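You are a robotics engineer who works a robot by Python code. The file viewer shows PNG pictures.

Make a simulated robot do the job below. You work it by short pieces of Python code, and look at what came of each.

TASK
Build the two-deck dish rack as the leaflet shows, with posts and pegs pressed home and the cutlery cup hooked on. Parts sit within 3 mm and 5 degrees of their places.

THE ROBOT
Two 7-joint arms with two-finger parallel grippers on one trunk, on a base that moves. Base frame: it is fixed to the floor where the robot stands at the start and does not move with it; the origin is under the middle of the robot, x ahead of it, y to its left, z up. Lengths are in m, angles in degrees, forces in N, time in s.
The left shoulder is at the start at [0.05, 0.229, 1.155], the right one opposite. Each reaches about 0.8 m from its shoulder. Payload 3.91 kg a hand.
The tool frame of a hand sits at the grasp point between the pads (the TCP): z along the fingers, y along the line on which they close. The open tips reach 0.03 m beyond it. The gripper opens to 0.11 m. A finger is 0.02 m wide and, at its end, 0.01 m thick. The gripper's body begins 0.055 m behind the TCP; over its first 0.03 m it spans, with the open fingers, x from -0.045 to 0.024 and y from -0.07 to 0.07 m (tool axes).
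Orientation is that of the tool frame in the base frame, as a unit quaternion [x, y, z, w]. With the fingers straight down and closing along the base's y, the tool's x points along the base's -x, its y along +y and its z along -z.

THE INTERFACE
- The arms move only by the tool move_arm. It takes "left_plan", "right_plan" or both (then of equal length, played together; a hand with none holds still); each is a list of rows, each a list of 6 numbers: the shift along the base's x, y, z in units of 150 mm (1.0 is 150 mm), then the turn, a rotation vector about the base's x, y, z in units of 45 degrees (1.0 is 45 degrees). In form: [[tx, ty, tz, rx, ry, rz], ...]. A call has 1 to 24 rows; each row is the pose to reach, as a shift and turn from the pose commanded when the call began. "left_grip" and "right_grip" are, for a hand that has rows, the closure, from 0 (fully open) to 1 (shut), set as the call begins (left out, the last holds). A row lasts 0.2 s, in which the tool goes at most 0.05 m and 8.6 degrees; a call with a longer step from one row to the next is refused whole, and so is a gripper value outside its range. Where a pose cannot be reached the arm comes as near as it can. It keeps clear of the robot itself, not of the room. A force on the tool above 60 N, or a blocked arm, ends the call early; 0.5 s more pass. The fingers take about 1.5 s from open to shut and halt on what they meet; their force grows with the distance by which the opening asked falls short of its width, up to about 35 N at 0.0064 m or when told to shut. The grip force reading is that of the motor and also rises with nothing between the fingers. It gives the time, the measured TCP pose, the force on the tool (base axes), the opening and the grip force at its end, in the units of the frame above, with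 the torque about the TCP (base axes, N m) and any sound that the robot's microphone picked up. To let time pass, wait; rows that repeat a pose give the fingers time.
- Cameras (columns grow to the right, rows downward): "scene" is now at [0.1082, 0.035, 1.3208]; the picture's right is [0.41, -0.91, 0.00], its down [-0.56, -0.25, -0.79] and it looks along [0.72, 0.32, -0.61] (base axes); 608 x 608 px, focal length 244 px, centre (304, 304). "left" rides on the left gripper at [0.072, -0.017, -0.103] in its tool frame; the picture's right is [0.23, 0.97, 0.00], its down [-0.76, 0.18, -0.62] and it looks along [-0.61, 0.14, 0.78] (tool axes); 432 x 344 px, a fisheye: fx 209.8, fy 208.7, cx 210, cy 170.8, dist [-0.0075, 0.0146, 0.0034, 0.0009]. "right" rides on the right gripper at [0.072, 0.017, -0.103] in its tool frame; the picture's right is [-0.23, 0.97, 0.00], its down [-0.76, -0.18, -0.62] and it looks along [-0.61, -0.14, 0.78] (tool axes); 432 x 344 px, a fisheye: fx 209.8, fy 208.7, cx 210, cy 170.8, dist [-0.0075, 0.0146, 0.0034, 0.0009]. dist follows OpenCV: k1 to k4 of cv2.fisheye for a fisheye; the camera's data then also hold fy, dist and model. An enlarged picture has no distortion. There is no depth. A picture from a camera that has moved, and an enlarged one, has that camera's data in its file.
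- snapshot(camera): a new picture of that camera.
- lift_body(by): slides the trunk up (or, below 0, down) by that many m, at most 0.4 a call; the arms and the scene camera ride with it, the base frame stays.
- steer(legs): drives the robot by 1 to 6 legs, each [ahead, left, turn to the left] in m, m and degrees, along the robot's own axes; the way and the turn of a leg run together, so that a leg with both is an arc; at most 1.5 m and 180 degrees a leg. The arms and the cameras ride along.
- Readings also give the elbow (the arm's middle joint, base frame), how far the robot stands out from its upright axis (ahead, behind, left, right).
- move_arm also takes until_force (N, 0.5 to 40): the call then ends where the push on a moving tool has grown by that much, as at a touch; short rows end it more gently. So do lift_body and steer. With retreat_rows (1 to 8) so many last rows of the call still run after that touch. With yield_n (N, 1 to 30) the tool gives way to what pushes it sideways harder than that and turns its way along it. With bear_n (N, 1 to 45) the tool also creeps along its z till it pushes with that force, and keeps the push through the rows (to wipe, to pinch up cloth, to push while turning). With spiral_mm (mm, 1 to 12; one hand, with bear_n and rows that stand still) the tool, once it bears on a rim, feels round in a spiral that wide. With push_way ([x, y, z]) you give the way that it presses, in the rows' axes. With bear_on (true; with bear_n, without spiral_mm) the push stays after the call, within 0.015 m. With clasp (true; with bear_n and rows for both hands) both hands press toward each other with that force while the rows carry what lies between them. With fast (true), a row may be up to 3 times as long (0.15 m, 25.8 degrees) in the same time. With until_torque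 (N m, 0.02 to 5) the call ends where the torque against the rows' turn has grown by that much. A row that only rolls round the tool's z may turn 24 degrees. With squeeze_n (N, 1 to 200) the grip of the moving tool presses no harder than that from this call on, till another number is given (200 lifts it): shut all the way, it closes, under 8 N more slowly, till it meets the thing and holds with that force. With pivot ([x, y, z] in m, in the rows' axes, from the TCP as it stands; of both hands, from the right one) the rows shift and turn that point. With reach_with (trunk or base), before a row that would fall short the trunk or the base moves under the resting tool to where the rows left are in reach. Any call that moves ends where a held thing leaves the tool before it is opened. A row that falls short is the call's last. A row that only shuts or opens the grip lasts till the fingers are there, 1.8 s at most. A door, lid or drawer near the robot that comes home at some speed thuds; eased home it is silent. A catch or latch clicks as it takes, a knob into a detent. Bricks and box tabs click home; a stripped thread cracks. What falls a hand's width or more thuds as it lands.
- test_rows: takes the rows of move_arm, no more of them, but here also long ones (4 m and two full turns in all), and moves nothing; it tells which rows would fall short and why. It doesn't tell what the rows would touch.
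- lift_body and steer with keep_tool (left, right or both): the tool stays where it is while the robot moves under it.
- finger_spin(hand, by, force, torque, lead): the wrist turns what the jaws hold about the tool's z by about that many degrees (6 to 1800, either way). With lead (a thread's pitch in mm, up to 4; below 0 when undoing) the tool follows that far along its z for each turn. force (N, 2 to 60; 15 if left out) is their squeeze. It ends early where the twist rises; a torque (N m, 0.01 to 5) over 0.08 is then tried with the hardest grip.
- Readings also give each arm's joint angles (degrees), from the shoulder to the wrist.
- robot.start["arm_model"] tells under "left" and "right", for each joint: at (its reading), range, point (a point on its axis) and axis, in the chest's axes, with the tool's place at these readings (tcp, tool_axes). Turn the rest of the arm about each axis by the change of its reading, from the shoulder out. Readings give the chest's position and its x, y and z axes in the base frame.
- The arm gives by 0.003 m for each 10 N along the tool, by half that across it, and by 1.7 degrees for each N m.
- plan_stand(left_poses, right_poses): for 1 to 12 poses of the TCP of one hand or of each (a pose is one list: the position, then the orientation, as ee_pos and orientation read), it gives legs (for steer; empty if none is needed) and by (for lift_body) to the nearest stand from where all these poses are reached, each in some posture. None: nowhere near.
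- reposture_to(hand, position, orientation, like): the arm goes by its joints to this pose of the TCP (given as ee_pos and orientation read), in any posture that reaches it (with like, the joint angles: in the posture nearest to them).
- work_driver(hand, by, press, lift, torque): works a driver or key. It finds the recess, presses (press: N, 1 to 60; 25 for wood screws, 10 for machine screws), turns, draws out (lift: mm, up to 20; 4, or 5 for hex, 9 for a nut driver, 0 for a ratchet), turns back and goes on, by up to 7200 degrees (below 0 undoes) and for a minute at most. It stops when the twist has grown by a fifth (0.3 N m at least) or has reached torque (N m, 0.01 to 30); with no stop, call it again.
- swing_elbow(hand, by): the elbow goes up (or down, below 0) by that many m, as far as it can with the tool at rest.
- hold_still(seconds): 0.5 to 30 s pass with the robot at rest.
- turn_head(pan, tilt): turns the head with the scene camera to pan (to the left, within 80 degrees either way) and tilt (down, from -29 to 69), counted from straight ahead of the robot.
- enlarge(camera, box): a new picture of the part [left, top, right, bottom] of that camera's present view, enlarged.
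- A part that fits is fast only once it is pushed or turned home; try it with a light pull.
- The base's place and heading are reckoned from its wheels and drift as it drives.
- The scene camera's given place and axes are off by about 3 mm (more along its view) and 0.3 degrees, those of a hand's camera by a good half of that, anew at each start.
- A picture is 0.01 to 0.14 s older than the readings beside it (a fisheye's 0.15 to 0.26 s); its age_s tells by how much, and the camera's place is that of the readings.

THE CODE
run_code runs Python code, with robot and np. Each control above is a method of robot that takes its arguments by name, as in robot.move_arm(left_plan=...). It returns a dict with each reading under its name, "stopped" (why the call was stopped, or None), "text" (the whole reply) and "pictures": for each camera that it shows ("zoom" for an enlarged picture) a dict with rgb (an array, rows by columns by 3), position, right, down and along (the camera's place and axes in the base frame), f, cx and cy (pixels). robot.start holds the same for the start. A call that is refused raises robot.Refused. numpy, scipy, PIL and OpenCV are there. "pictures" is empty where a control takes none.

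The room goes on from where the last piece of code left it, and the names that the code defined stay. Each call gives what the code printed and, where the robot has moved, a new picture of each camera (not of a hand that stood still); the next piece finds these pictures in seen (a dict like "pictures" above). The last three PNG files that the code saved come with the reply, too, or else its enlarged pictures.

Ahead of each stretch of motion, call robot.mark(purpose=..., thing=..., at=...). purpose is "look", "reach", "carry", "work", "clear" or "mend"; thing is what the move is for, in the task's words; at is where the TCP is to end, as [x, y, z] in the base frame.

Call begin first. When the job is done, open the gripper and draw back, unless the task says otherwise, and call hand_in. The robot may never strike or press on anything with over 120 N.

Request:
begin()

```text
The code runs in /workdir/runs/start0.
t: 0.0
left_ee_pos: [0.3035, 0.3212, 1.1088]
left_orientation: [0.0, 1.0, 0.001, 0.0]
left_force: [-0.3, -0.5, 0.1]
left_moment: [0.01, 0.03, -0.02]
left_gripper_width: 0.1099
left_gripper_force: 0.1
left_joint angles: [-2.7, 111.6, 24.1, 127.9, -60.2, 92.3, -136.4]
left_elbow: [0.0749, 0.515, 1.2747]
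right_ee_pos: [0.2875, 0.0345, 1.1132]
right_orientation: [0.001, 1.0, 0.0, 0.0]
right_force: [0.0, -0.6, -0.6]
right_moment: [-0.04, -0.02, -0.03]
right_gripper_width: 0.1102
right_gripper_force: 0.0
right_joint angles: [98.0, 5.7, -68.3, 109.8, -74.3, 108.0, -71.8]
right_elbow: [0.3572, -0.2444, 1.2031]
trunk travel left (down, up): [-0.375, 0.128]
robot x, y, heading: [0.0023, 0.0004, -0.1]
stands out: [0.418, 0.295, 0.587, 0.306]
chest position: [-0.0008, 0.0001, 1.1547]
chest axes: [[1.0, 0.0, 0.0], [0.0, 1.0, 0.0], [0.0, 0.0, 1.0]]
head pan, tilt: [23.9, 37.8]
at 0 s; pictures: scene, right, left
```

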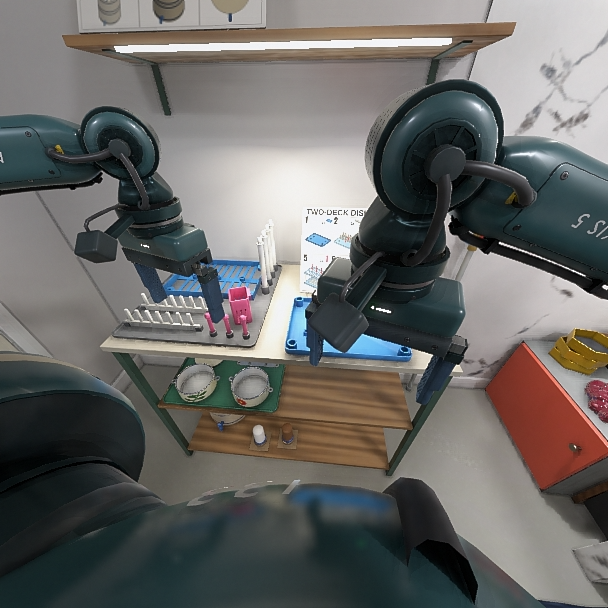

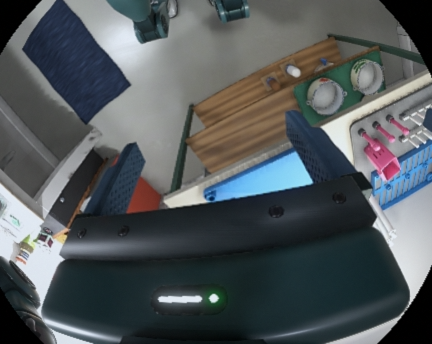

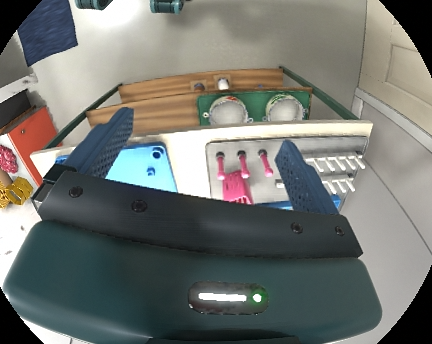

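```python
import json
print({k:(v if k not in('pictures','arm_model','text') else '...') for k,v in robot.start.items()})
print(robot.start['arm_model'])
for k,v in robot.start['pictures'].items(): print(k,{a:b for a,b in v.items() if a!='rgb'})
robot.enlarge(camera='scene',box=[290,195,400,305])
robot.enlarge(camera='scene',box=[100,200,300,400])
robot.enlarge(camera='scene',box=[280,240,460,420])
```

```text
{'stopped': None, 'text': '...', 't': 0.0, 'left_ee_pos': [0.3035, 0.3212, 1.1088], 'left_orientation': [0.0, 1.0, 0.001, 0.0], 'left_force': [-0.3, -0.5, 0.1], 'left_moment': [0.01, 0.03, -0.02], 'left_gripper_width': 0.1099, 'left_gripper_force': 0.1, 'left_joint angles': [-2.7, 111.6, 24.1, 127.9, -60.2, 92.3, -136.4], 'left_elbow': [0.0749, 0.515, 1.2747], 'right_ee_pos': [0.2875, 0.0345, 1.1132], 'right_orientation': [0.001, 1.0, 0.0, 0.0], 'right_force': [0.0, -0.6, -0.6], 'right_moment': [-0.04, -0.02, -0.03], 'right_gripper_width': 0.1102, 'right_gripper_force': 0.0, 'right_joint angles': [98.0, 5.7, -68.3, 109.8, -74.3, 108.0, -71.8], 'right_elbow': [0.3572, -0.2444, 1.2031], 'trunk travel left (down, up)': [-0.375, 0.128], 'robot x, y, heading': [0.0023, 0.0004, -0.1], 'stands out': [0.418, 0.295, 0.587, 0.306], 'chest position': [-0.0008, 0.0001, 1.1547], 'chest axes': [[1.0, 0.0, 0.0], [0.0, 1.0, 0.0], [0.0, 0.0, 1.0]], 'head pan, tilt': [23.9, 37.8], 'pictures': '...', 'arm_model': '...'}
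{'left': {'at': [-2.68, 111.57, 24.06, 127.86, -60.21, 92.27, -136.36], 'range': [[-66.0, 170.0], [-23.0, 147.0], [-147.0, 147.0], [2.0, 144.0], [-164.0, 164.0], [-115.0, 115.0], [-172.0, 172.0]], 'point': [[0.05, 0.1646, 0.0], [0.05, 0.229, 0.0], [0.0516, 0.3155, 0.0342], [0.0739, 0.5143, 0.1206], [0.1551, 0.461, 0.1343], [0.3027, 0.3204, 0.1424], [0.3027, 0.3204, 0.0874]], 'axis': [[0.0, -1.0, 0.0], [0.9989, 0.0, -0.0468], [-0.0172, -0.9299, -0.3673], [0.3675, 0.3358, -0.8673], [-0.7235, 0.6891, -0.0398], [0.6897, 0.7241, -0.0002], [0.0, 0.0003, 1.0]], 'slides': [False, False, False, False, False, False, False], 'tcp': [0.3027, 0.3203, -0.0476], 'tool_axes': [[-1.0, -0.0005, 0.0], [-0.0005, 1.0, -0.0003], [0.0, -0.0003, -1.0]]}, 'right': {'at': [98.0, 5.74, -68.31, 109.82, -74.31, 107.95, -71.81], 'range': [[-66.0, 170.0], [-23.0, 147.0], [-147.0, 147.0], [2.0, 144.0], [-164.0, 164.0], [-115.0, 115.0], [-172.0, 172.0]], 'point': [[0.05, -0.1646, 0.0], [0.05, -0.229, 0.0], [0.1416, -0.2383, 0.0129], [0.3563, -0.2415, 0.0505], [0.3467, -0.1504, 0.0854], [0.2863, 0.034, 0.1486], [0.2864, 0.0341, 0.0936]], 'axis': [[0.0, -1.0, 0.0], [0.1393, 0.0, -0.9903], [0.9853, -0.1, 0.1386], [-0.166, -0.3678, 0.915], [-0.2959, 0.9037, 0.3095], [-0.9505, -0.3106, -0.0018], [0.0013, 0.0018, -1.0]], 'slides': [False, False, False, False, False, False, False], 'tcp': [0.2865, 0.0343, -0.0414], 'tool_axes': [[-1.0, 0.0017, -0.0013], [0.0017, 1.0, 0.0018], [0.0013, 0.0018, -1.0]]}}
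scene {'position': array([0.1082, 0.035 , 1.3208]), 'right': array([ 0.4057, -0.914 ,  0.    ]), 'down': array([-0.5607, -0.2489, -0.7898]), 'along': array([ 0.7218,  0.3204, -0.6134]), 'f': 243.5, 'cx': 304.0, 'cy': 304.0, 'age_s': 0.045}
right {'position': array([0.2148, 0.0505, 1.2166]), 'right': array([0.2289, 0.9735, 0.0027]), 'down': array([ 0.7608, -0.1806,  0.6234]), 'along': array([ 0.6073, -0.1407, -0.7819]), 'f': 209.8, 'cx': 210.0, 'cy': 170.8, 'fy': 208.7, 'dist': array([-0.0075,  0.0146,  0.0034,  0.0009]), 'model': 'fisheye', 'age_s': 0.224}
left {'position': array([0.2315, 0.3055, 1.2107]), 'right': array([-2.266e-01,  9.739e-01, -5.000e-04]), 'down': array([0.7606, 0.1773, 0.6245]), 'along': array([ 0.6083,  0.1412, -0.781 ]), 'f': 209.8, 'cx': 210.0, 'cy': 170.8, 'fy': 208.7, 'dist': array([-0.0075,  0.0146,  0.0034,  0.0009]), 'model': 'fisheye', 'age_s': 0.241}
at 0 s; pictures: 002_zoom.png, 003_zoom.png, 004_zoom.png
```

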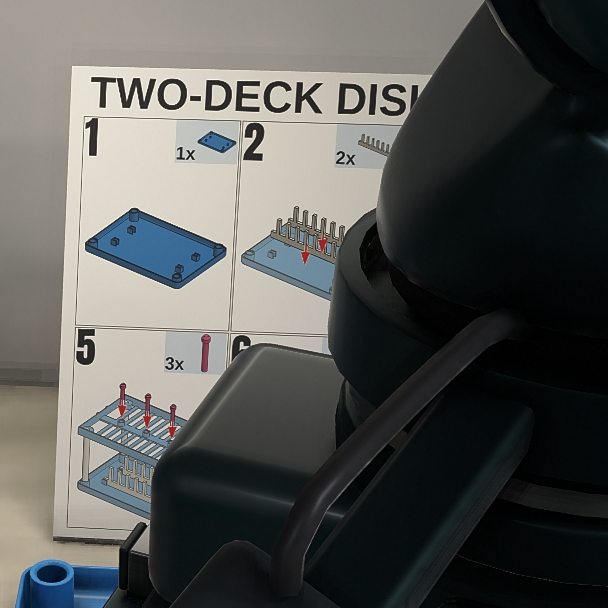

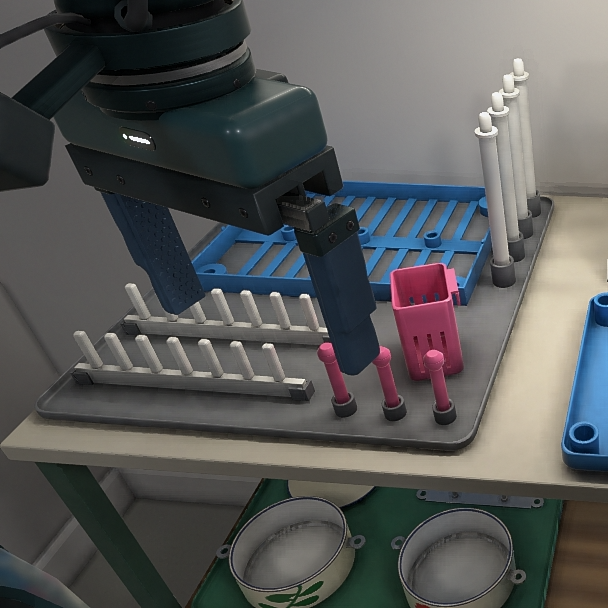

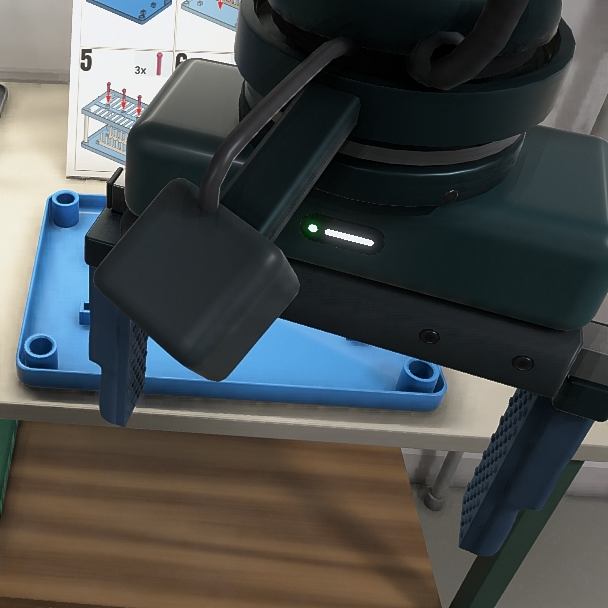

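```python
from scipy.spatial.transform import Rotation as R, Slerp
import cv2
from PIL import Image
S={'last':robot.start}
def ray(cam,u,v):
    if cam.get('model')=='fisheye':
        K=np.array([[cam['f'],0,cam['cx']],[0,cam['fy'],cam['cy']],[0,0,1.]])
        p=cv2.fisheye.undistortPoints(np.array([[[u,v]]],float),K,np.array(cam['dist'],float))[0,0]
        x,y=p
    else:
        x=(u-cam['cx'])/cam['f']; y=(v-cam['cy'])/cam.get('fy',cam['f'])
    d=x*np.array(cam['right'])+y*np.array(cam['down'])+np.array(cam['along'])
    return np.array(cam['position'],float),d/np.linalg.norm(d)
def onz(cam,u,v,z):
    o,d=ray(cam,u,v); return o+d*(z-o[2])/d[2]
def proj(cam,P):
    P=np.array(P,float)-cam['position']
    x,y,z=P@cam['right'],P@cam['down'],P@cam['along']
    if cam.get('model')=='fisheye':
        r=np.hypot(x,y); th=np.arctan2(r,z); k=cam['dist']
        td=th*(1+k[0]*th**2+k[1]*th**4+k[2]*th**6+k[3]*th**8)
        return np.array([cam['cx']+cam['f']*td*x/r,cam['cy']+cam['fy']*td*y/r]).T
    return np.array([cam['cx']+cam['f']*x/z,cam['cy']+cam.get('fy',cam['f'])*y/z]).T
def tri(obs):
    A=np.zeros((3,3));b=np.zeros(3);rs=[]
    for cam,u,v in obs:
        o,d=ray(cam,u,v);M=np.eye(3)-np.outer(d,d);A+=M;b+=M@o;rs.append((o,M))
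    P=np.linalg.solve(A,b)
    return P,[round(float(np.linalg.norm(M@(P-o)))*1000,1) for o,M in rs]
def show(r,hands=('left','right')):
    S['last']=r
    print('t',r.get('t'),'stopped',r.get('stopped'))
    for h in hands:
        if h+'_ee_pos' in r: print(h,r[h+'_ee_pos'],r[h+'_orientation'],'F',r.get(h+'_force'),'M',r.get(h+'_moment'),'w',r.get(h+'_gripper_width'),r.get(h+'_gripper_force'),'J',r.get(h+'_joint angles'),'elb',r.get(h+'_elbow'))
    for k in r:
        if 'sound' in k or 'heard' in k or 'micro' in k: print(k,r[k])
def rows_line(d,rv=(0,0,0),step=0.04,astep=7.5,ease=True):
    d=np.array(d,float);rv=np.array(rv,float)
    n=int(max(1,np.ceil(np.linalg.norm(d)/step),np.ceil(np.linalg.norm(rv)/astep)))
    return [list(d*(i+1)/n/0.15)+list(rv*(i+1)/n/45) for i in range(n)]
rows=rows_line([0.0,-0.33,0.0])
print(robot.test_rows(right_plan=rows)['text'])
robot.mark(purpose='look',thing='leaflet',at=[0.2875,-0.2955,1.113])
r=robot.move_arm(right_plan=rows); print(r['text']); S['last']=r
```

```text
every row is in reach
t: 2.3
left_ee_pos: [0.3034, 0.3213, 1.1088]
left_orientation: [0.0, 1.0, 0.0, 0.0]
left_force: [0.3, 0.7, 0.9]
left_moment: [0.0, -0.01, -0.03]
left_gripper_width: 0.1099
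left_gripper_force: 0.0
left_joint angles: [-2.6, 111.7, 24.2, 127.7, -60.0, 92.4, -136.4]
left_elbow: [0.0735, 0.5158, 1.2753]
right_ee_pos: [0.287, -0.297, 1.1134]
right_orientation: [0.001, 1.0, 0.003, 0.001]
right_force: [-0.2, 0.4, 0.3]
right_moment: [-0.02, 0.02, -0.01]
right_gripper_width: 0.1102
right_gripper_force: 0.0
right_joint angles: [102.6, 76.8, -68.6, 131.3, -64.0, 112.3, -119.6]
right_elbow: [0.1325, -0.5282, 1.1804]
right joints allow a turn about the tool's z of: [290.0, -50.0]
trunk travel left (down, up): [-0.375, 0.128]
robot x, y, heading: [0.0023, 0.0004, -0.1]
stands out: [0.351, 0.295, 0.587, 0.591]
chest position: [-0.0001, -0.0006, 1.1549]
chest axes: [[1.0, 0.0001, 0.0], [-0.0001, 1.0, -0.0001], [0.0, 0.0001, 1.0]]
head pan, tilt: [23.9, 37.8]
at 2 s; pictures: scene, right
```

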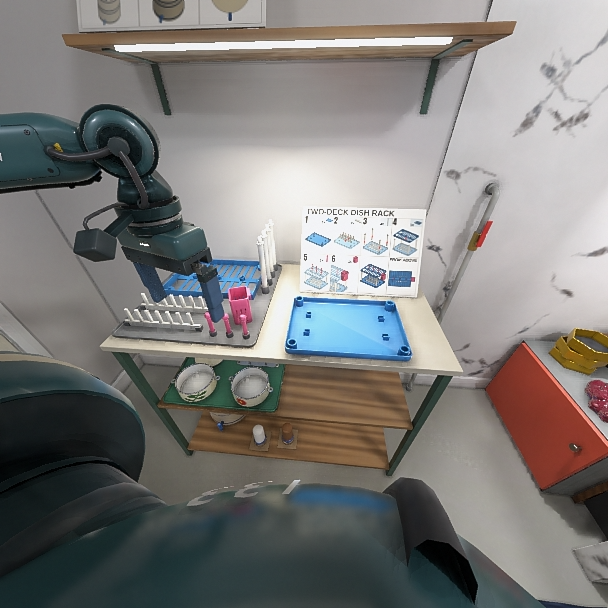

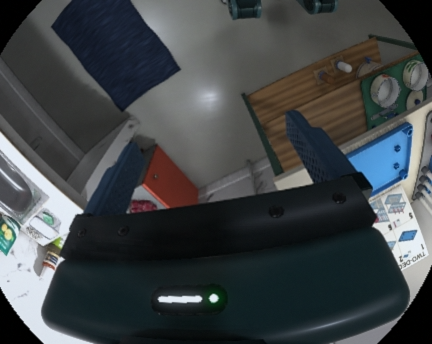

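```python
Z={}
def zoom(name,box,cam='scene',save=None):
    p=robot.enlarge(camera=cam,box=box)['pictures']['zoom']; Z[name]=p; return p
zoom('l',[296,195,432,305]);zoom('l1',[298,212,364,258]);zoom('l2',[358,212,424,258])
```

```text
at 2 s; pictures: 008_zoom.png, 009_zoom.png, 010_zoom.png
```

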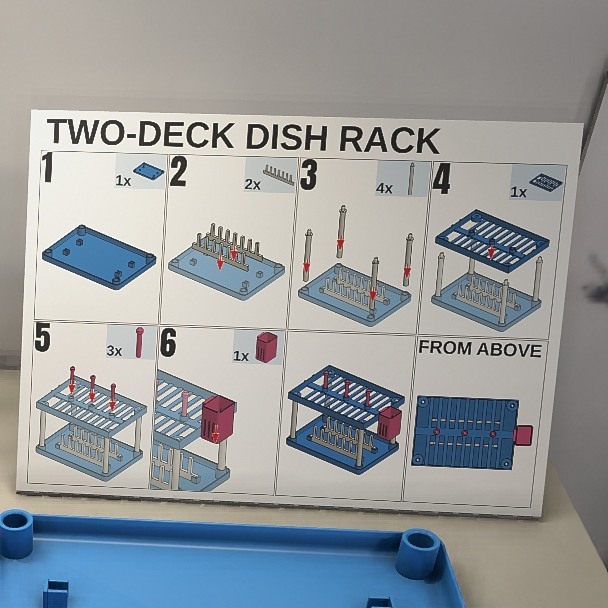

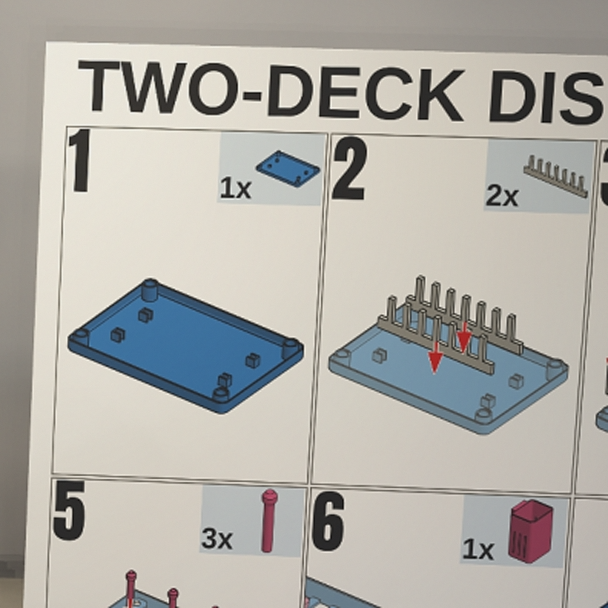

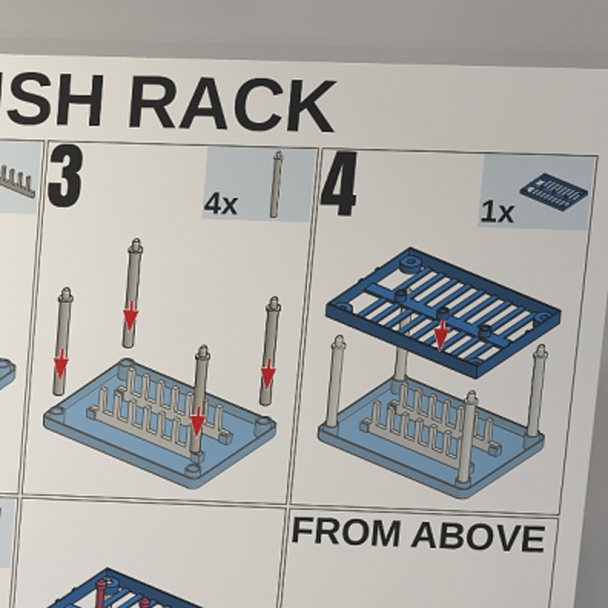

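```python
zoom('l3',[298,250,364,296]);zoom('l4',[356,250,422,296]);zoom('base0',[280,260,420,400])
```

```text
at 2 s; pictures: 011_zoom.png, 012_zoom.png, 013_zoom.png
```

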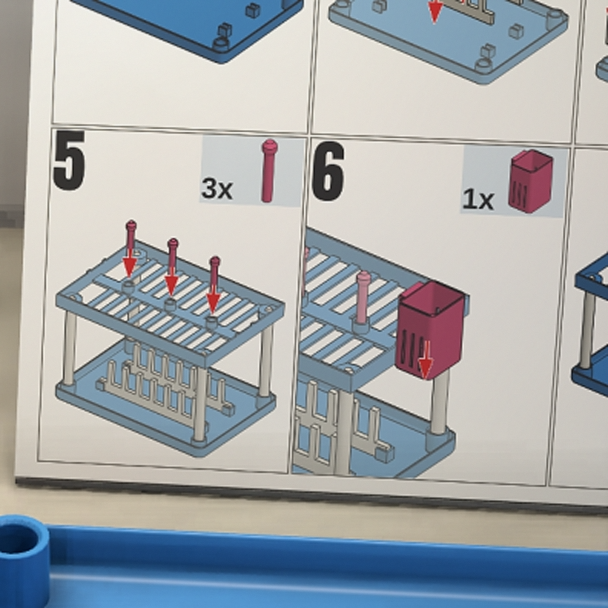

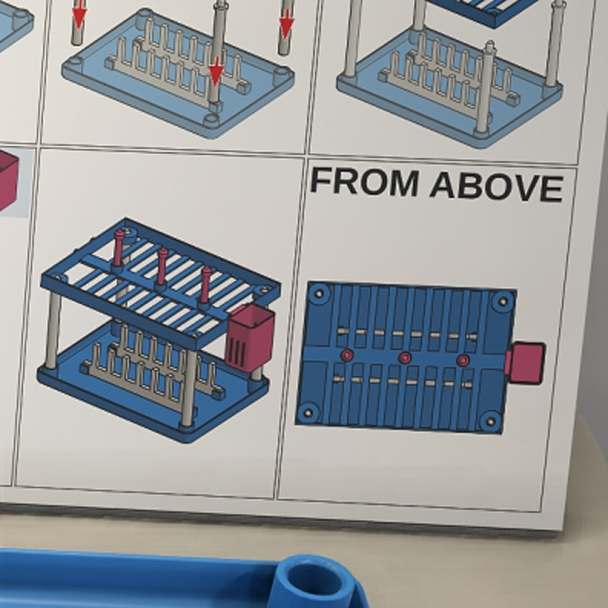

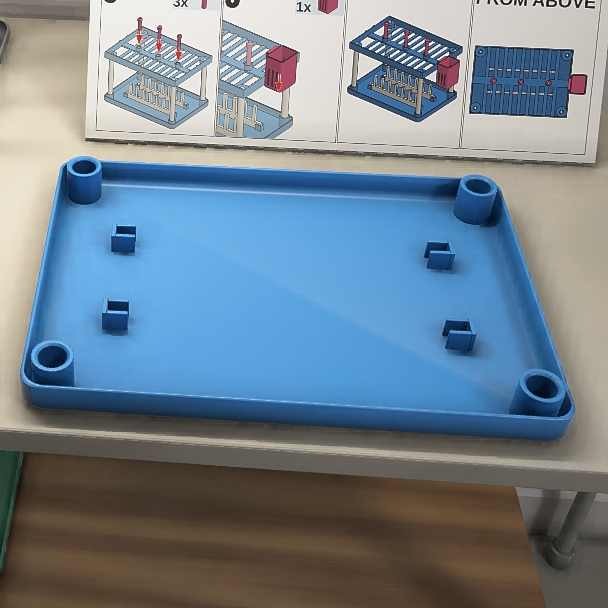

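```python
zoom('p1',[195,265,295,365]);zoom('p2',[105,270,215,380]);zoom('p3',[190,205,300,315])
```

```text
at 2 s; pictures: 014_zoom.png, 015_zoom.png, 016_zoom.png
```

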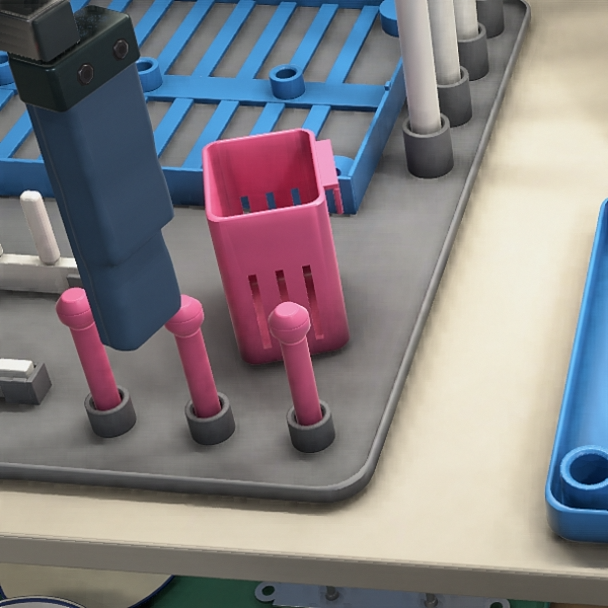

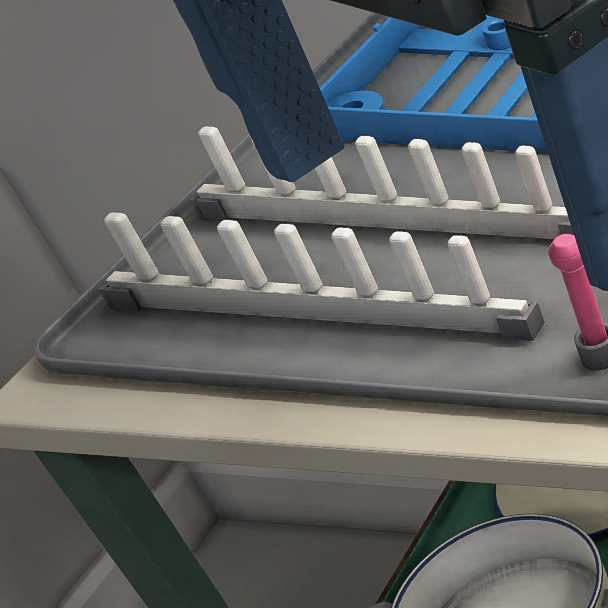

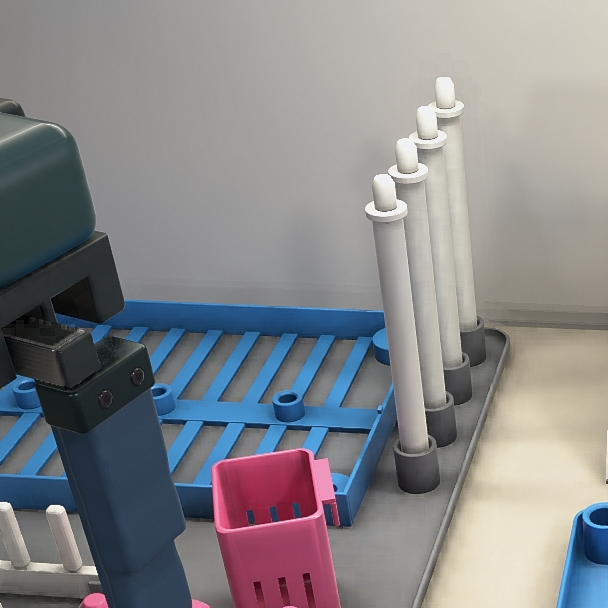

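```python
zoom('hl1',[195,120,305,230],'left');zoom('hl2',[100,120,200,220],'left');zoom('hr1',[330,105,432,207],'right')
for k in ['hl1','hl2','hr1','p1','base0']: print(k,{a:b for a,b in Z[k].items() if a!='rgb'},Z[k]['rgb'].shape)
```

```text
hl1 {'position': array([0.2315, 0.3056, 1.2106]), 'right': array([-0.2268,  0.9739, -0.0012]), 'down': array([0.7606, 0.1778, 0.6244]), 'along': array([ 0.6083,  0.1407, -0.7811]), 'f': 742.5, 'cx': 56.8, 'cy': 198.4, 'age_s': 0.239} (432, 432, 3)
hl2 {'position': array([0.2315, 0.3056, 1.2106]), 'right': array([-0.2268,  0.9739, -0.0012]), 'down': array([0.7606, 0.1778, 0.6244]), 'along': array([ 0.6083,  0.1407, -0.7811]), 'f': 793.2, 'cx': 469.5, 'cy': 219.4, 'age_s': 0.239} (432, 432, 3)
hr1 {'position': array([ 0.2148, -0.28  ,  1.2175]), 'right': array([0.2266, 0.974 , 0.0042]), 'down': array([ 0.7611, -0.1798,  0.6232]), 'along': array([ 0.6077, -0.1379, -0.7821]), 'f': 370.9, 'cx': -239.4, 'cy': 262.8, 'age_s': 0.222} (432, 432, 3)
p1 {'position': array([0.1082, 0.0351, 1.3193]), 'right': array([ 4.058e-01, -9.140e-01,  1.000e-04]), 'down': array([-0.5606, -0.249 , -0.7897]), 'along': array([ 0.7218,  0.3204, -0.6134]), 'f': 1480.5, 'cx': 662.7, 'cy': 237.1, 'age_s': 0.043} (608, 608, 3)
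base0 {'position': array([0.1082, 0.0351, 1.3193]), 'right': array([ 4.058e-01, -9.140e-01,  1.000e-04]), 'down': array([-0.5606, -0.249 , -0.7897]), 'along': array([ 0.7218,  0.3204, -0.6134]), 'f': 1057.5, 'cx': 104.2, 'cy': 191.1, 'age_s': 0.043} (608, 608, 3)
at 2 s; pictures: 017_zoom.png, 018_zoom.png, 019_zoom.png
```

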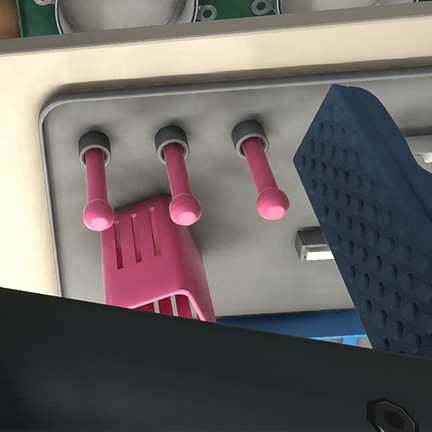

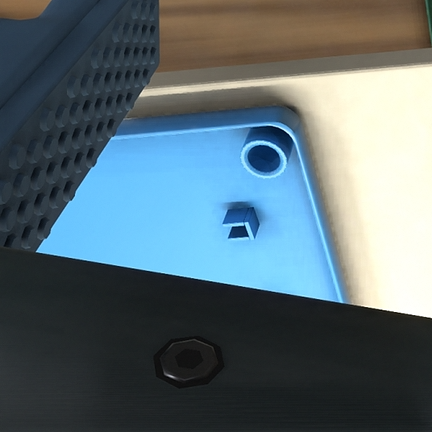

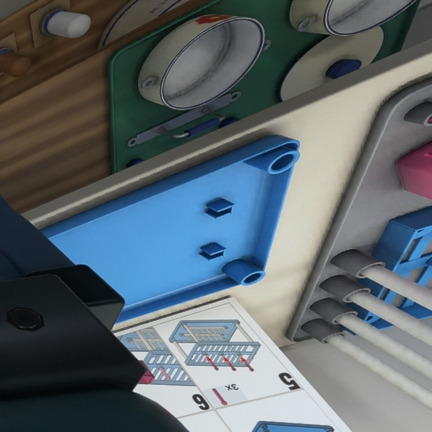

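```python
print(tri([(Z['base0'],52,355),(Z['hl2'],265,157),(Z['hr1'],283,161)]))
print(tri([(Z['base0'],84,165),(Z['hr1'],252,276)]))
for a,b in [((290,321),(97,215)),((184,314),(184,210)),((75,306),(272,204))]:
    print(tri([(Z['p1'],*a),(Z['hl1'],*b)]))
for z in (0.84,0.85):
  print(z)
  for p in [(52,355),(84,165),(478,186),(541,384)]: print(onz(Z['base0'],*p,z).round(4))
```

```text
(array([0.51191714, 0.24936162, 0.82975343]), [4.6, 1.8, 2.9])
(array([0.70587618, 0.31880765, 0.82645544]), [4.0, 4.0])
(array([0.49537363, 0.38988034, 0.88318566]), [1.8, 1.8])
(array([0.48185718, 0.43820069, 0.8811579 ]), [1.7, 1.7])
(array([0.46382232, 0.48396059, 0.88428654]), [1.7, 1.7])
0.84
[0.5087 0.2481 0.84  ]
[0.6956 0.3127 0.84  ]
[0.7907 0.0339 0.84  ]
[ 0.6063 -0.0298  0.84  ]
0.85
[0.5004 0.2436 0.85  ]
[0.6834 0.3069 0.85  ]
[0.7764 0.034  0.85  ]
[ 0.5959 -0.0284  0.85  ]
at 2 s; pictures: none, as the robot has not moved
```

```python
sc=seen['scene']; rc=seen['right']; lc=robot.start['pictures']['left']
a=np.radians(19.0);U=np.array([np.cos(a),np.sin(a),0]);V=np.array([-np.sin(a),np.cos(a),0])
uv=lambda P:np.array([P@U,P@V,P[2]]).round(3)
for n,p,z in [('footL',(189,455),0),('footR',(390,476),0),('tabFL',(100,346),.8),('tabFR',(462,371),.8),('tabBR',(424,296),.8),('tabB',(290,264),.8)]:
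    print(n,uv(onz(sc,*p,z)))
print('wheels',onz(rc,245,17,0.05),onz(rc,320,12,0.05),onz(lc,167,11,0.05),onz(lc,92,8,.05))
for n,k,p,z in [('combN L','p2',(108,276),.825),('combN R','p2',(528,304),.825),('combF L','p2',(200,187),.825),('post1','p3',(418,483),.805),('post4','p3',(470,358),.805),('deckNR','p3',(350,524),.805),('deck sock R','p3',(288,398),.825),('deck far','p3',(380,311),.825),('cup','p1',(295,345),.805),('leaflet L','base0',(85,140),.8),('leaflet R','base0',(596,162),.8)]:
    print(n,uv(onz(Z[k],*p,z)))
for p in [(52,355),(84,165),(478,186),(541,384)]: print(uv(onz(Z['base0'],*p,.83)))
for p in [(124,231),(116,305),(440,247),(460,326)]: print(uv(onz(Z['base0'],*p,.82)))
Image.fromarray(rc['rgb']).resize((1296,1032),Image.LANCZOS).save('a.png')
Image.fromarray(sc['rgb']).resize((1216,1216),Image.LANCZOS).save('b.png')
```

```text
footL [0.553 0.603 0.   ]
footR [ 0.548 -0.364  0.   ]
tabFL [0.536 0.617 0.8  ]
tabFR [ 0.535 -0.373  0.8  ]
tabBR [ 0.865 -0.375  0.8  ]
tabB [1.061 0.142 0.8  ]
wheels [ 0.17740781 -0.08216092  0.05      ] [0.17949367 0.34682067 0.05      ] [0.1684547  0.06625202 0.05      ] [ 0.17373752 -0.36565747  0.05      ]
combN L [0.622 0.592 0.825]
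combN R [0.62  0.351 0.825]
combF L [0.702 0.59  0.825]
post1 [0.83  0.201 0.805]
post4 [0.997 0.196 0.805]
deckNR [0.782 0.235 0.805]
deck sock R [0.896 0.305 0.825]
deck far [1.028 0.271 0.825]
cup [0.666 0.237 0.805]
leaflet L [0.849 0.078 0.8  ]
leaflet R [ 0.854 -0.348  0.8  ]
[0.571 0.07  0.83 ]
[0.773 0.071 0.83 ]
[ 0.772 -0.23   0.83 ]
[ 0.573 -0.23   0.83 ]
[0.708 0.035 0.82 ]
[0.63  0.035 0.82 ]
[ 0.71  -0.194  0.82 ]
[ 0.63  -0.194  0.82 ]
at 2 s; pictures: a.png, b.png
```

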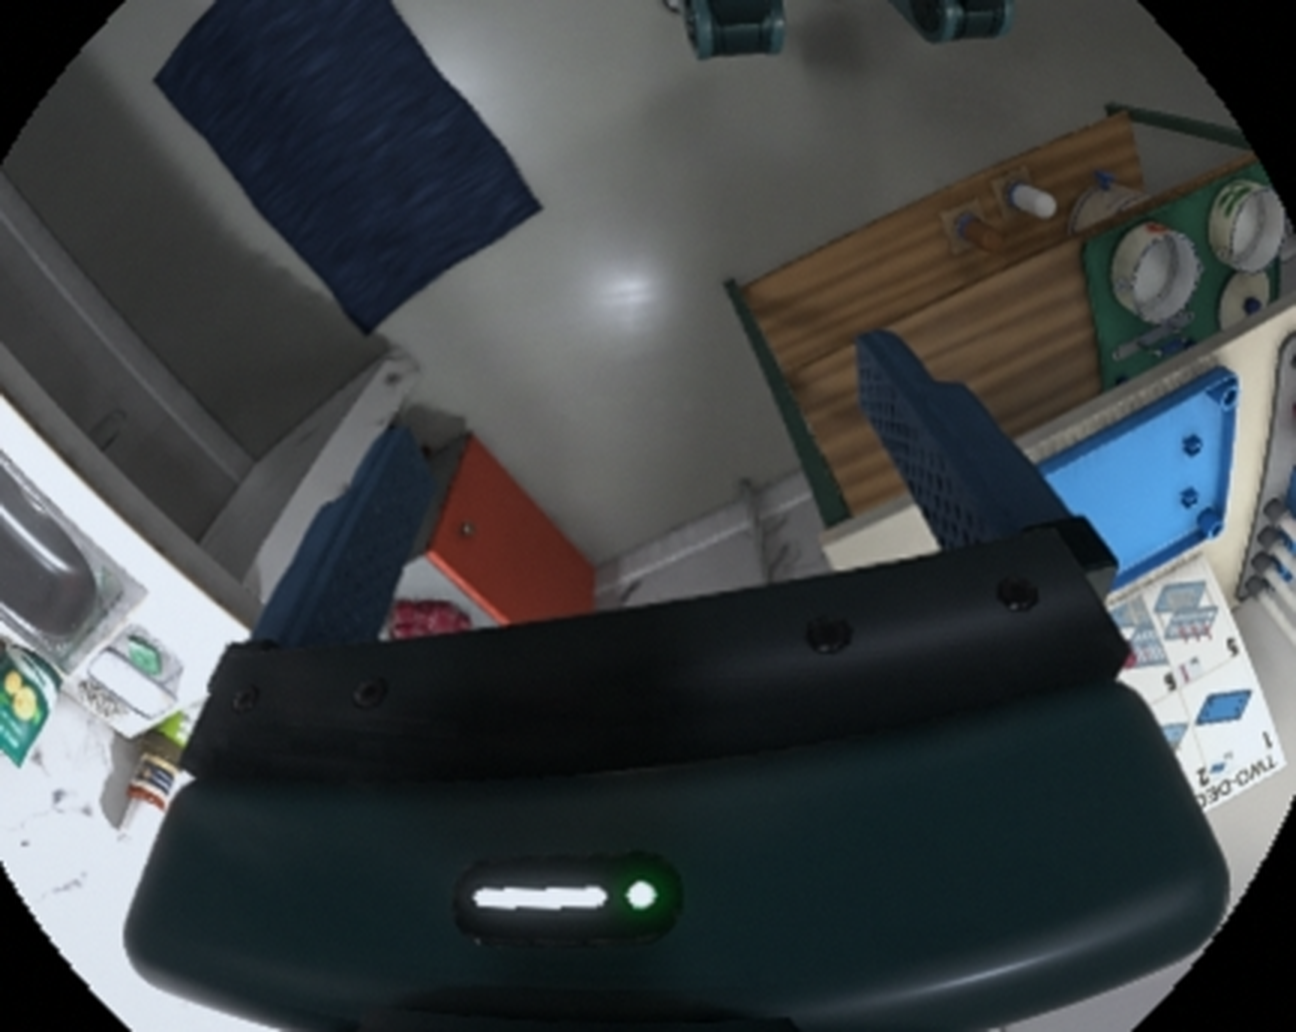

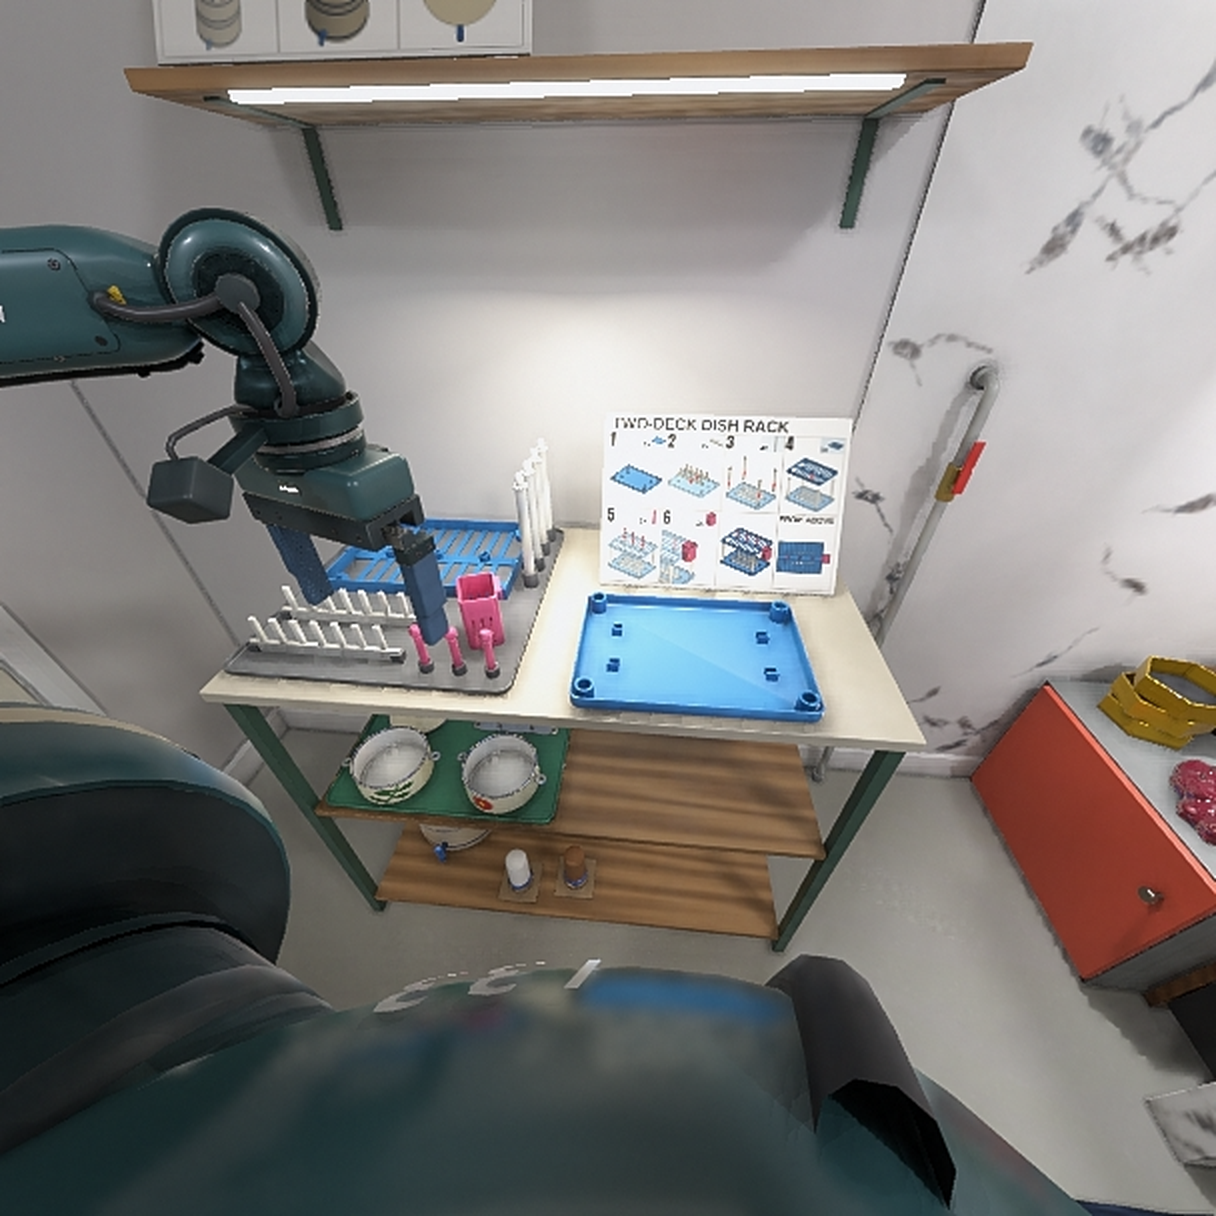

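```python
print('corner',uv(onz(sc,127,378,0.0)))
print('knee',tri([(rc,245,18),(lc,92,9)]),tri([(rc,320,13),(lc,167,13)]))
robot.mark(purpose='reach',thing='plate combs on the parts tray',at=[0.42,0.53,1.11])
r=robot.steer(legs=[[0.2535,0.0833,19.1]]); print(r['text'])
r=robot.turn_head(pan=8,tilt=48); show(r)
```

```text
corner [0.946 1.198 0.   ]
knee (array([ 0.19483064, -0.14690877,  0.42747411]), [1.6, 1.6]) (array([0.19550196, 0.14498395, 0.42495419]), [0.7, 0.7])
t: 8.4
left_ee_pos: [0.4034, 0.5098, 1.1071]
left_orientation: [-0.157, 0.988, 0.0, 0.0]
left_force: [-0.9, 0.0, -0.3]
left_moment: [-0.01, -0.04, 0.02]
left_gripper_width: 0.1099
left_gripper_force: 0.0
left_joint angles: [-2.6, 111.7, 24.2, 127.7, -60.0, 92.4, -136.4]
left_elbow: [0.1257, 0.6221, 1.275]
right_ee_pos: [0.5805, -0.0829, 1.1142]
right_orientation: [-0.156, 0.988, 0.001, 0.0]
right_force: [-0.8, 0.0, -0.3]
right_moment: [0.0, 0.01, 0.01]
right_gripper_width: 0.1102
right_gripper_force: 0.0
right_joint angles: [102.7, 76.7, -68.6, 131.3, -64.1, 112.4, -119.4]
right_elbow: [0.5088, -0.3471, 1.181]
trunk travel left (down, up): [-0.373, 0.13]
robot x, y, heading: [0.2177, 0.1056, 18.3]
stands out: [0.351, 0.295, 0.587, 0.591]
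chest position: [0.2152, 0.1104, 1.1532]
chest axes: [[0.9513, 0.3083, 0.0], [-0.3083, 0.9513, 0.0], [0.0, 0.0, 1.0]]
head pan, tilt: [23.9, 37.8]
stops so far: 1
stopped in leg 1: the robot was blocked (the scanner: something stands in the base's way); the commanded pose is now the measured one
t 9.6 stopped None
left [0.4034, 0.5098, 1.1071] [-0.157, 0.988, 0.0, 0.0] F [0.0, -0.2, -0.3] M [0.02, 0.0, -0.05] w 0.1099 0.0 J [-2.6, 111.7, 24.2, 127.7, -60.0, 92.4, -136.4] elb [0.1257, 0.6221, 1.275]
right [0.5805, -0.0829, 1.1142] [-0.156, 0.988, 0.001, 0.0] F [0.5, -0.7, 0.4] M [0.0, 0.02, -0.05] w 0.1102 0.0 J [102.7, 76.7, -68.6, 131.3, -64.1, 112.4, -119.4] elb [0.5088, -0.3471, 1.181]
at 10 s; pictures: scene, right, left
```

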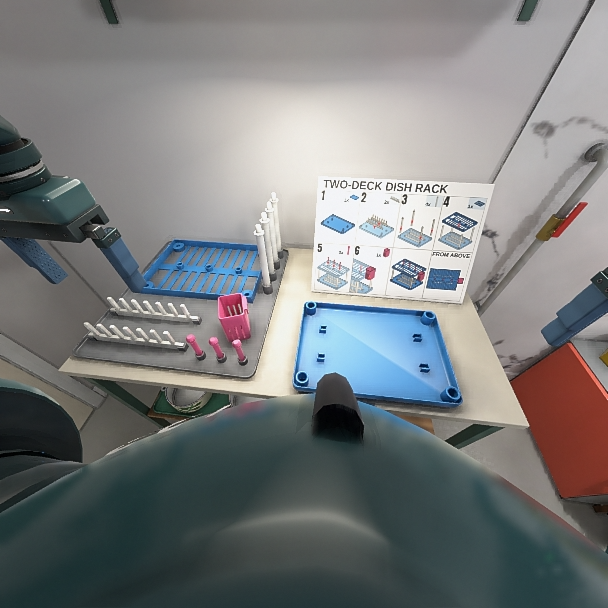

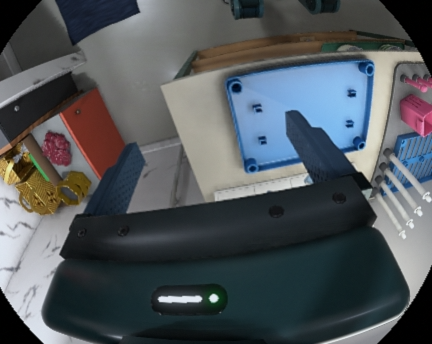

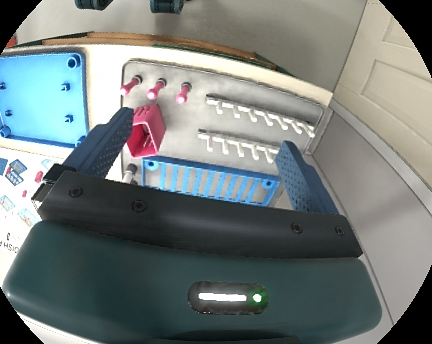

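```python
zoom('s_base',[285,260,470,445]);zoom('s_deck',[138,205,268,335]);zoom('s_comb',[75,255,210,390])
print({a:b for a,b in Z['s_base'].items() if a!='rgb'})
```

```text
{'position': array([0.3139, 0.1541, 1.3045]), 'right': array([ 0.4391, -0.8984,  0.    ]), 'down': array([-0.668 , -0.3265, -0.6687]), 'along': array([ 0.6007,  0.2936, -0.7436]), 'f': 800.3, 'cx': 62.4, 'cy': 144.6, 'age_s': 0.047}
at 10 s; pictures: 023_zoom.png, 024_zoom.png, 025_zoom.png
```

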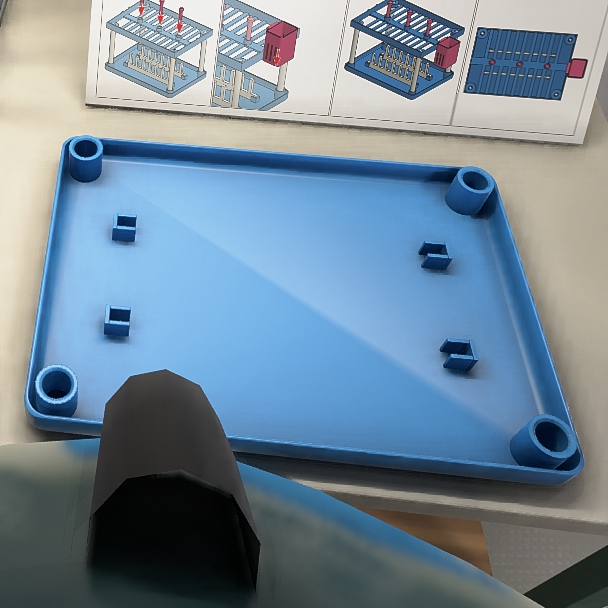

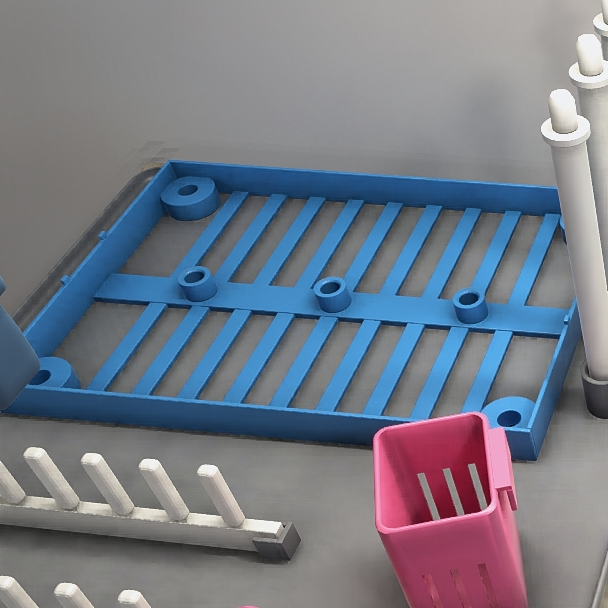

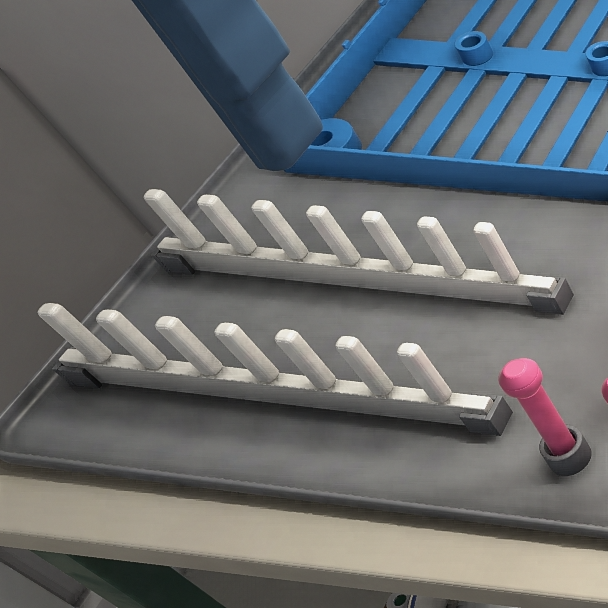

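```python
zoom('r_base',[220,40,380,200],'right');zoom('l_comb',[190,70,320,200],'left');zoom('l_base',[0,45,100,145],'left')
```

```text
at 10 s; pictures: 026_zoom.png, 027_zoom.png, 028_zoom.png
```

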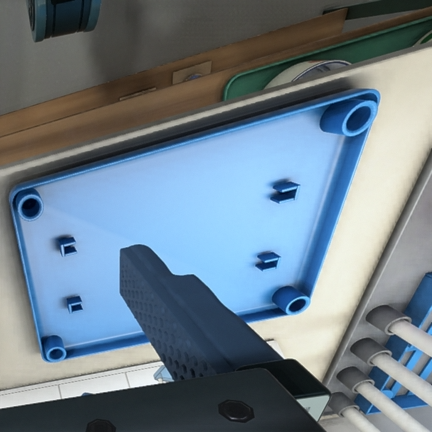

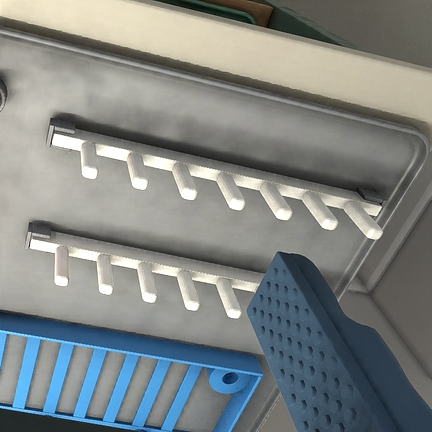

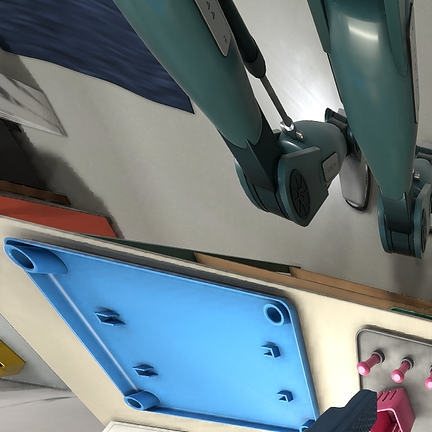

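```python
from scipy.ndimage import map_coordinates, gaussian_filter
from scipy.optimize import least_squares
from PIL import ImageDraw
CUR={k:seen[k] for k in seen}
def zat(cam,P,w=None):
    c=CUR[cam];H,W=c['rgb'].shape[:2]
    if w is None: w=100 if cam=='scene' else 70
    u,v=proj(c,P)
    l=int(np.clip(round(u-w/2),0,W-w));t=int(np.clip(round(v-w/2),0,H-w))
    p=robot.enlarge(camera=cam,box=[l,t,l+w,t+w])['pictures']['zoom'];p['name']=cam
    return p
def tile(pic,c,half,size=400,marks=(),polys=(),label='',grid=True):
    c=np.round(c).astype(int);x0,y0=c[0]-half,c[1]-half;s=size/(2*half)
    im=Image.fromarray(pic['rgb']).crop((x0,y0,x0+2*half,y0+2*half)).resize((size,size),Image.BICUBIC)
    d=ImageDraw.Draw(im);T=lambda p:((p[0]-x0+.5)*s,(p[1]-y0+.5)*s)
    if grid:
        st=10 if half<=45 else (20 if half<=100 else 50)
        for g in range((x0//st+1)*st,x0+2*half,st):
            X=T((g,0))[0];d.line([X,0,X,6],fill='yellow');d.text((X-8,7),str(g),fill='yellow')
        for g in range((y0//st+1)*st,y0+2*half,st):
            Y=T((0,g))[1];d.line([0,Y,6,Y],fill='yellow');d.text((8,Y-5),str(g),fill='yellow')
    for m in marks:
        X,Y=T(m);d.line([X-3,Y,X+3,Y],fill='red');d.line([X,Y-3,X,Y+3],fill='red')
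    for pl in polys: d.line([T(p) for p in pl],fill=(255,0,0))
    d.text((size-8*len(label)-4,size-14),label,fill='lime')
    return im
def mosaic(tiles,name,cols=3):
    s=tiles[0].size[0];rows=-(-len(tiles)//cols);im=Image.new('RGB',(s*cols,s*rows))
    for i,t in enumerate(tiles): im.paste(t,((i%cols)*s,(i//cols)*s))
    im.save(name)
def circ(P,r,n=48):
    a=np.linspace(0,2*np.pi,n+1);return np.array(P)+r*np.c_[np.cos(a),np.sin(a),0*a]
def gradmag(pic,sig=0.8):
    key='_g%s'%sig
    if key not in pic:
        I=pic['rgb'].astype(float)
        pic[key]=(np.stack([gaussian_filter(I[...,k],sig,order=(0,1)) for k in range(3)]),np.stack([gaussian_filter(I[...,k],sig,order=(1,0)) for k in range(3)]))
    return pic[key]
def edgescore(pic,polys,sig=0.8):
    gx,gy=gradmag(pic,sig);tot=0;n=0
    for pl in polys:
        q=proj(pic,pl);m=(q[1:]+q[:-1])/2;t=np.diff(q,axis=0);t/=np.linalg.norm(t,axis=1)[:,None]+1e-9
        g=np.array([map_coordinates(gx[k],m[:,::-1].T,order=1)*t[:,1]-map_coordinates(gy[k],m[:,::-1].T,order=1)*t[:,0] for k in range(3)])
        tot+=np.sqrt(np.linalg.norm(g,axis=0)).sum();n+=len(m)
    return tot/n
from scipy.optimize import minimize
def fitshape(pic,P0,shape,rng=0.008,st=0.001):
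    P0=np.array(P0,float);best=(-1,None)
    for dx in np.arange(-rng,rng+1e-9,st):
        for dy in np.arange(-rng,rng+1e-9,st):
            s=edgescore(pic,shape(P0+[dx,dy,0]),1.2)
            if s>best[0]:best=(s,(dx,dy))
    x0=np.array(best[1])*1000
    o=minimize(lambda x:-edgescore(pic,shape(P0+[x[0]/1000,x[1]/1000,0])),x0,method='Nelder-Mead',options=dict(xatol=.02,fatol=1e-4,initial_simplex=[x0,x0+[.4,0],x0+[0,.4]]))
    return P0+[o.x[0]/1000,o.x[1]/1000,0],-o.fun
SK={}
for n,s,rr in [('NL',(56,383),(359,118)),('FL',(86,147),(297,304)),('FR',(475,180),(55,353)),('NR',(551,436),(30,206))]:
    SK[n],e=tri([(Z['s_base'],*s),(Z['r_base'],*rr)]);print(n,SK[n].round(4),uv(SK[n]),e)
ZS={}
tl=[]
for n in SK:
    for cam in ('scene','right','left'):
        if cam=='left' and n in('NR',): continue
        p=zat(cam,SK[n]);ZS[n,cam]=p
        tl.append(tile(p,proj(p,SK[n]),60,300,polys=[proj(p,circ(SK[n],.010)),proj(p,circ(SK[n],.015))],label=n+cam))
mosaic(tl,'a.png',3)
```

```text
NL [0.5109 0.2546 0.832 ] [0.566 0.074 0.832] [2.7, 2.7]
FL [0.6989 0.3216 0.8314] [0.766 0.077 0.831] [2.5, 2.5]
FR [0.8062 0.0392 0.8237] [ 0.775 -0.225  0.824] [2.7, 2.7]
NR [ 0.6132 -0.0284  0.8266] [ 0.571 -0.227  0.827] [3.7, 3.7]
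at 10 s; pictures: a.png
```

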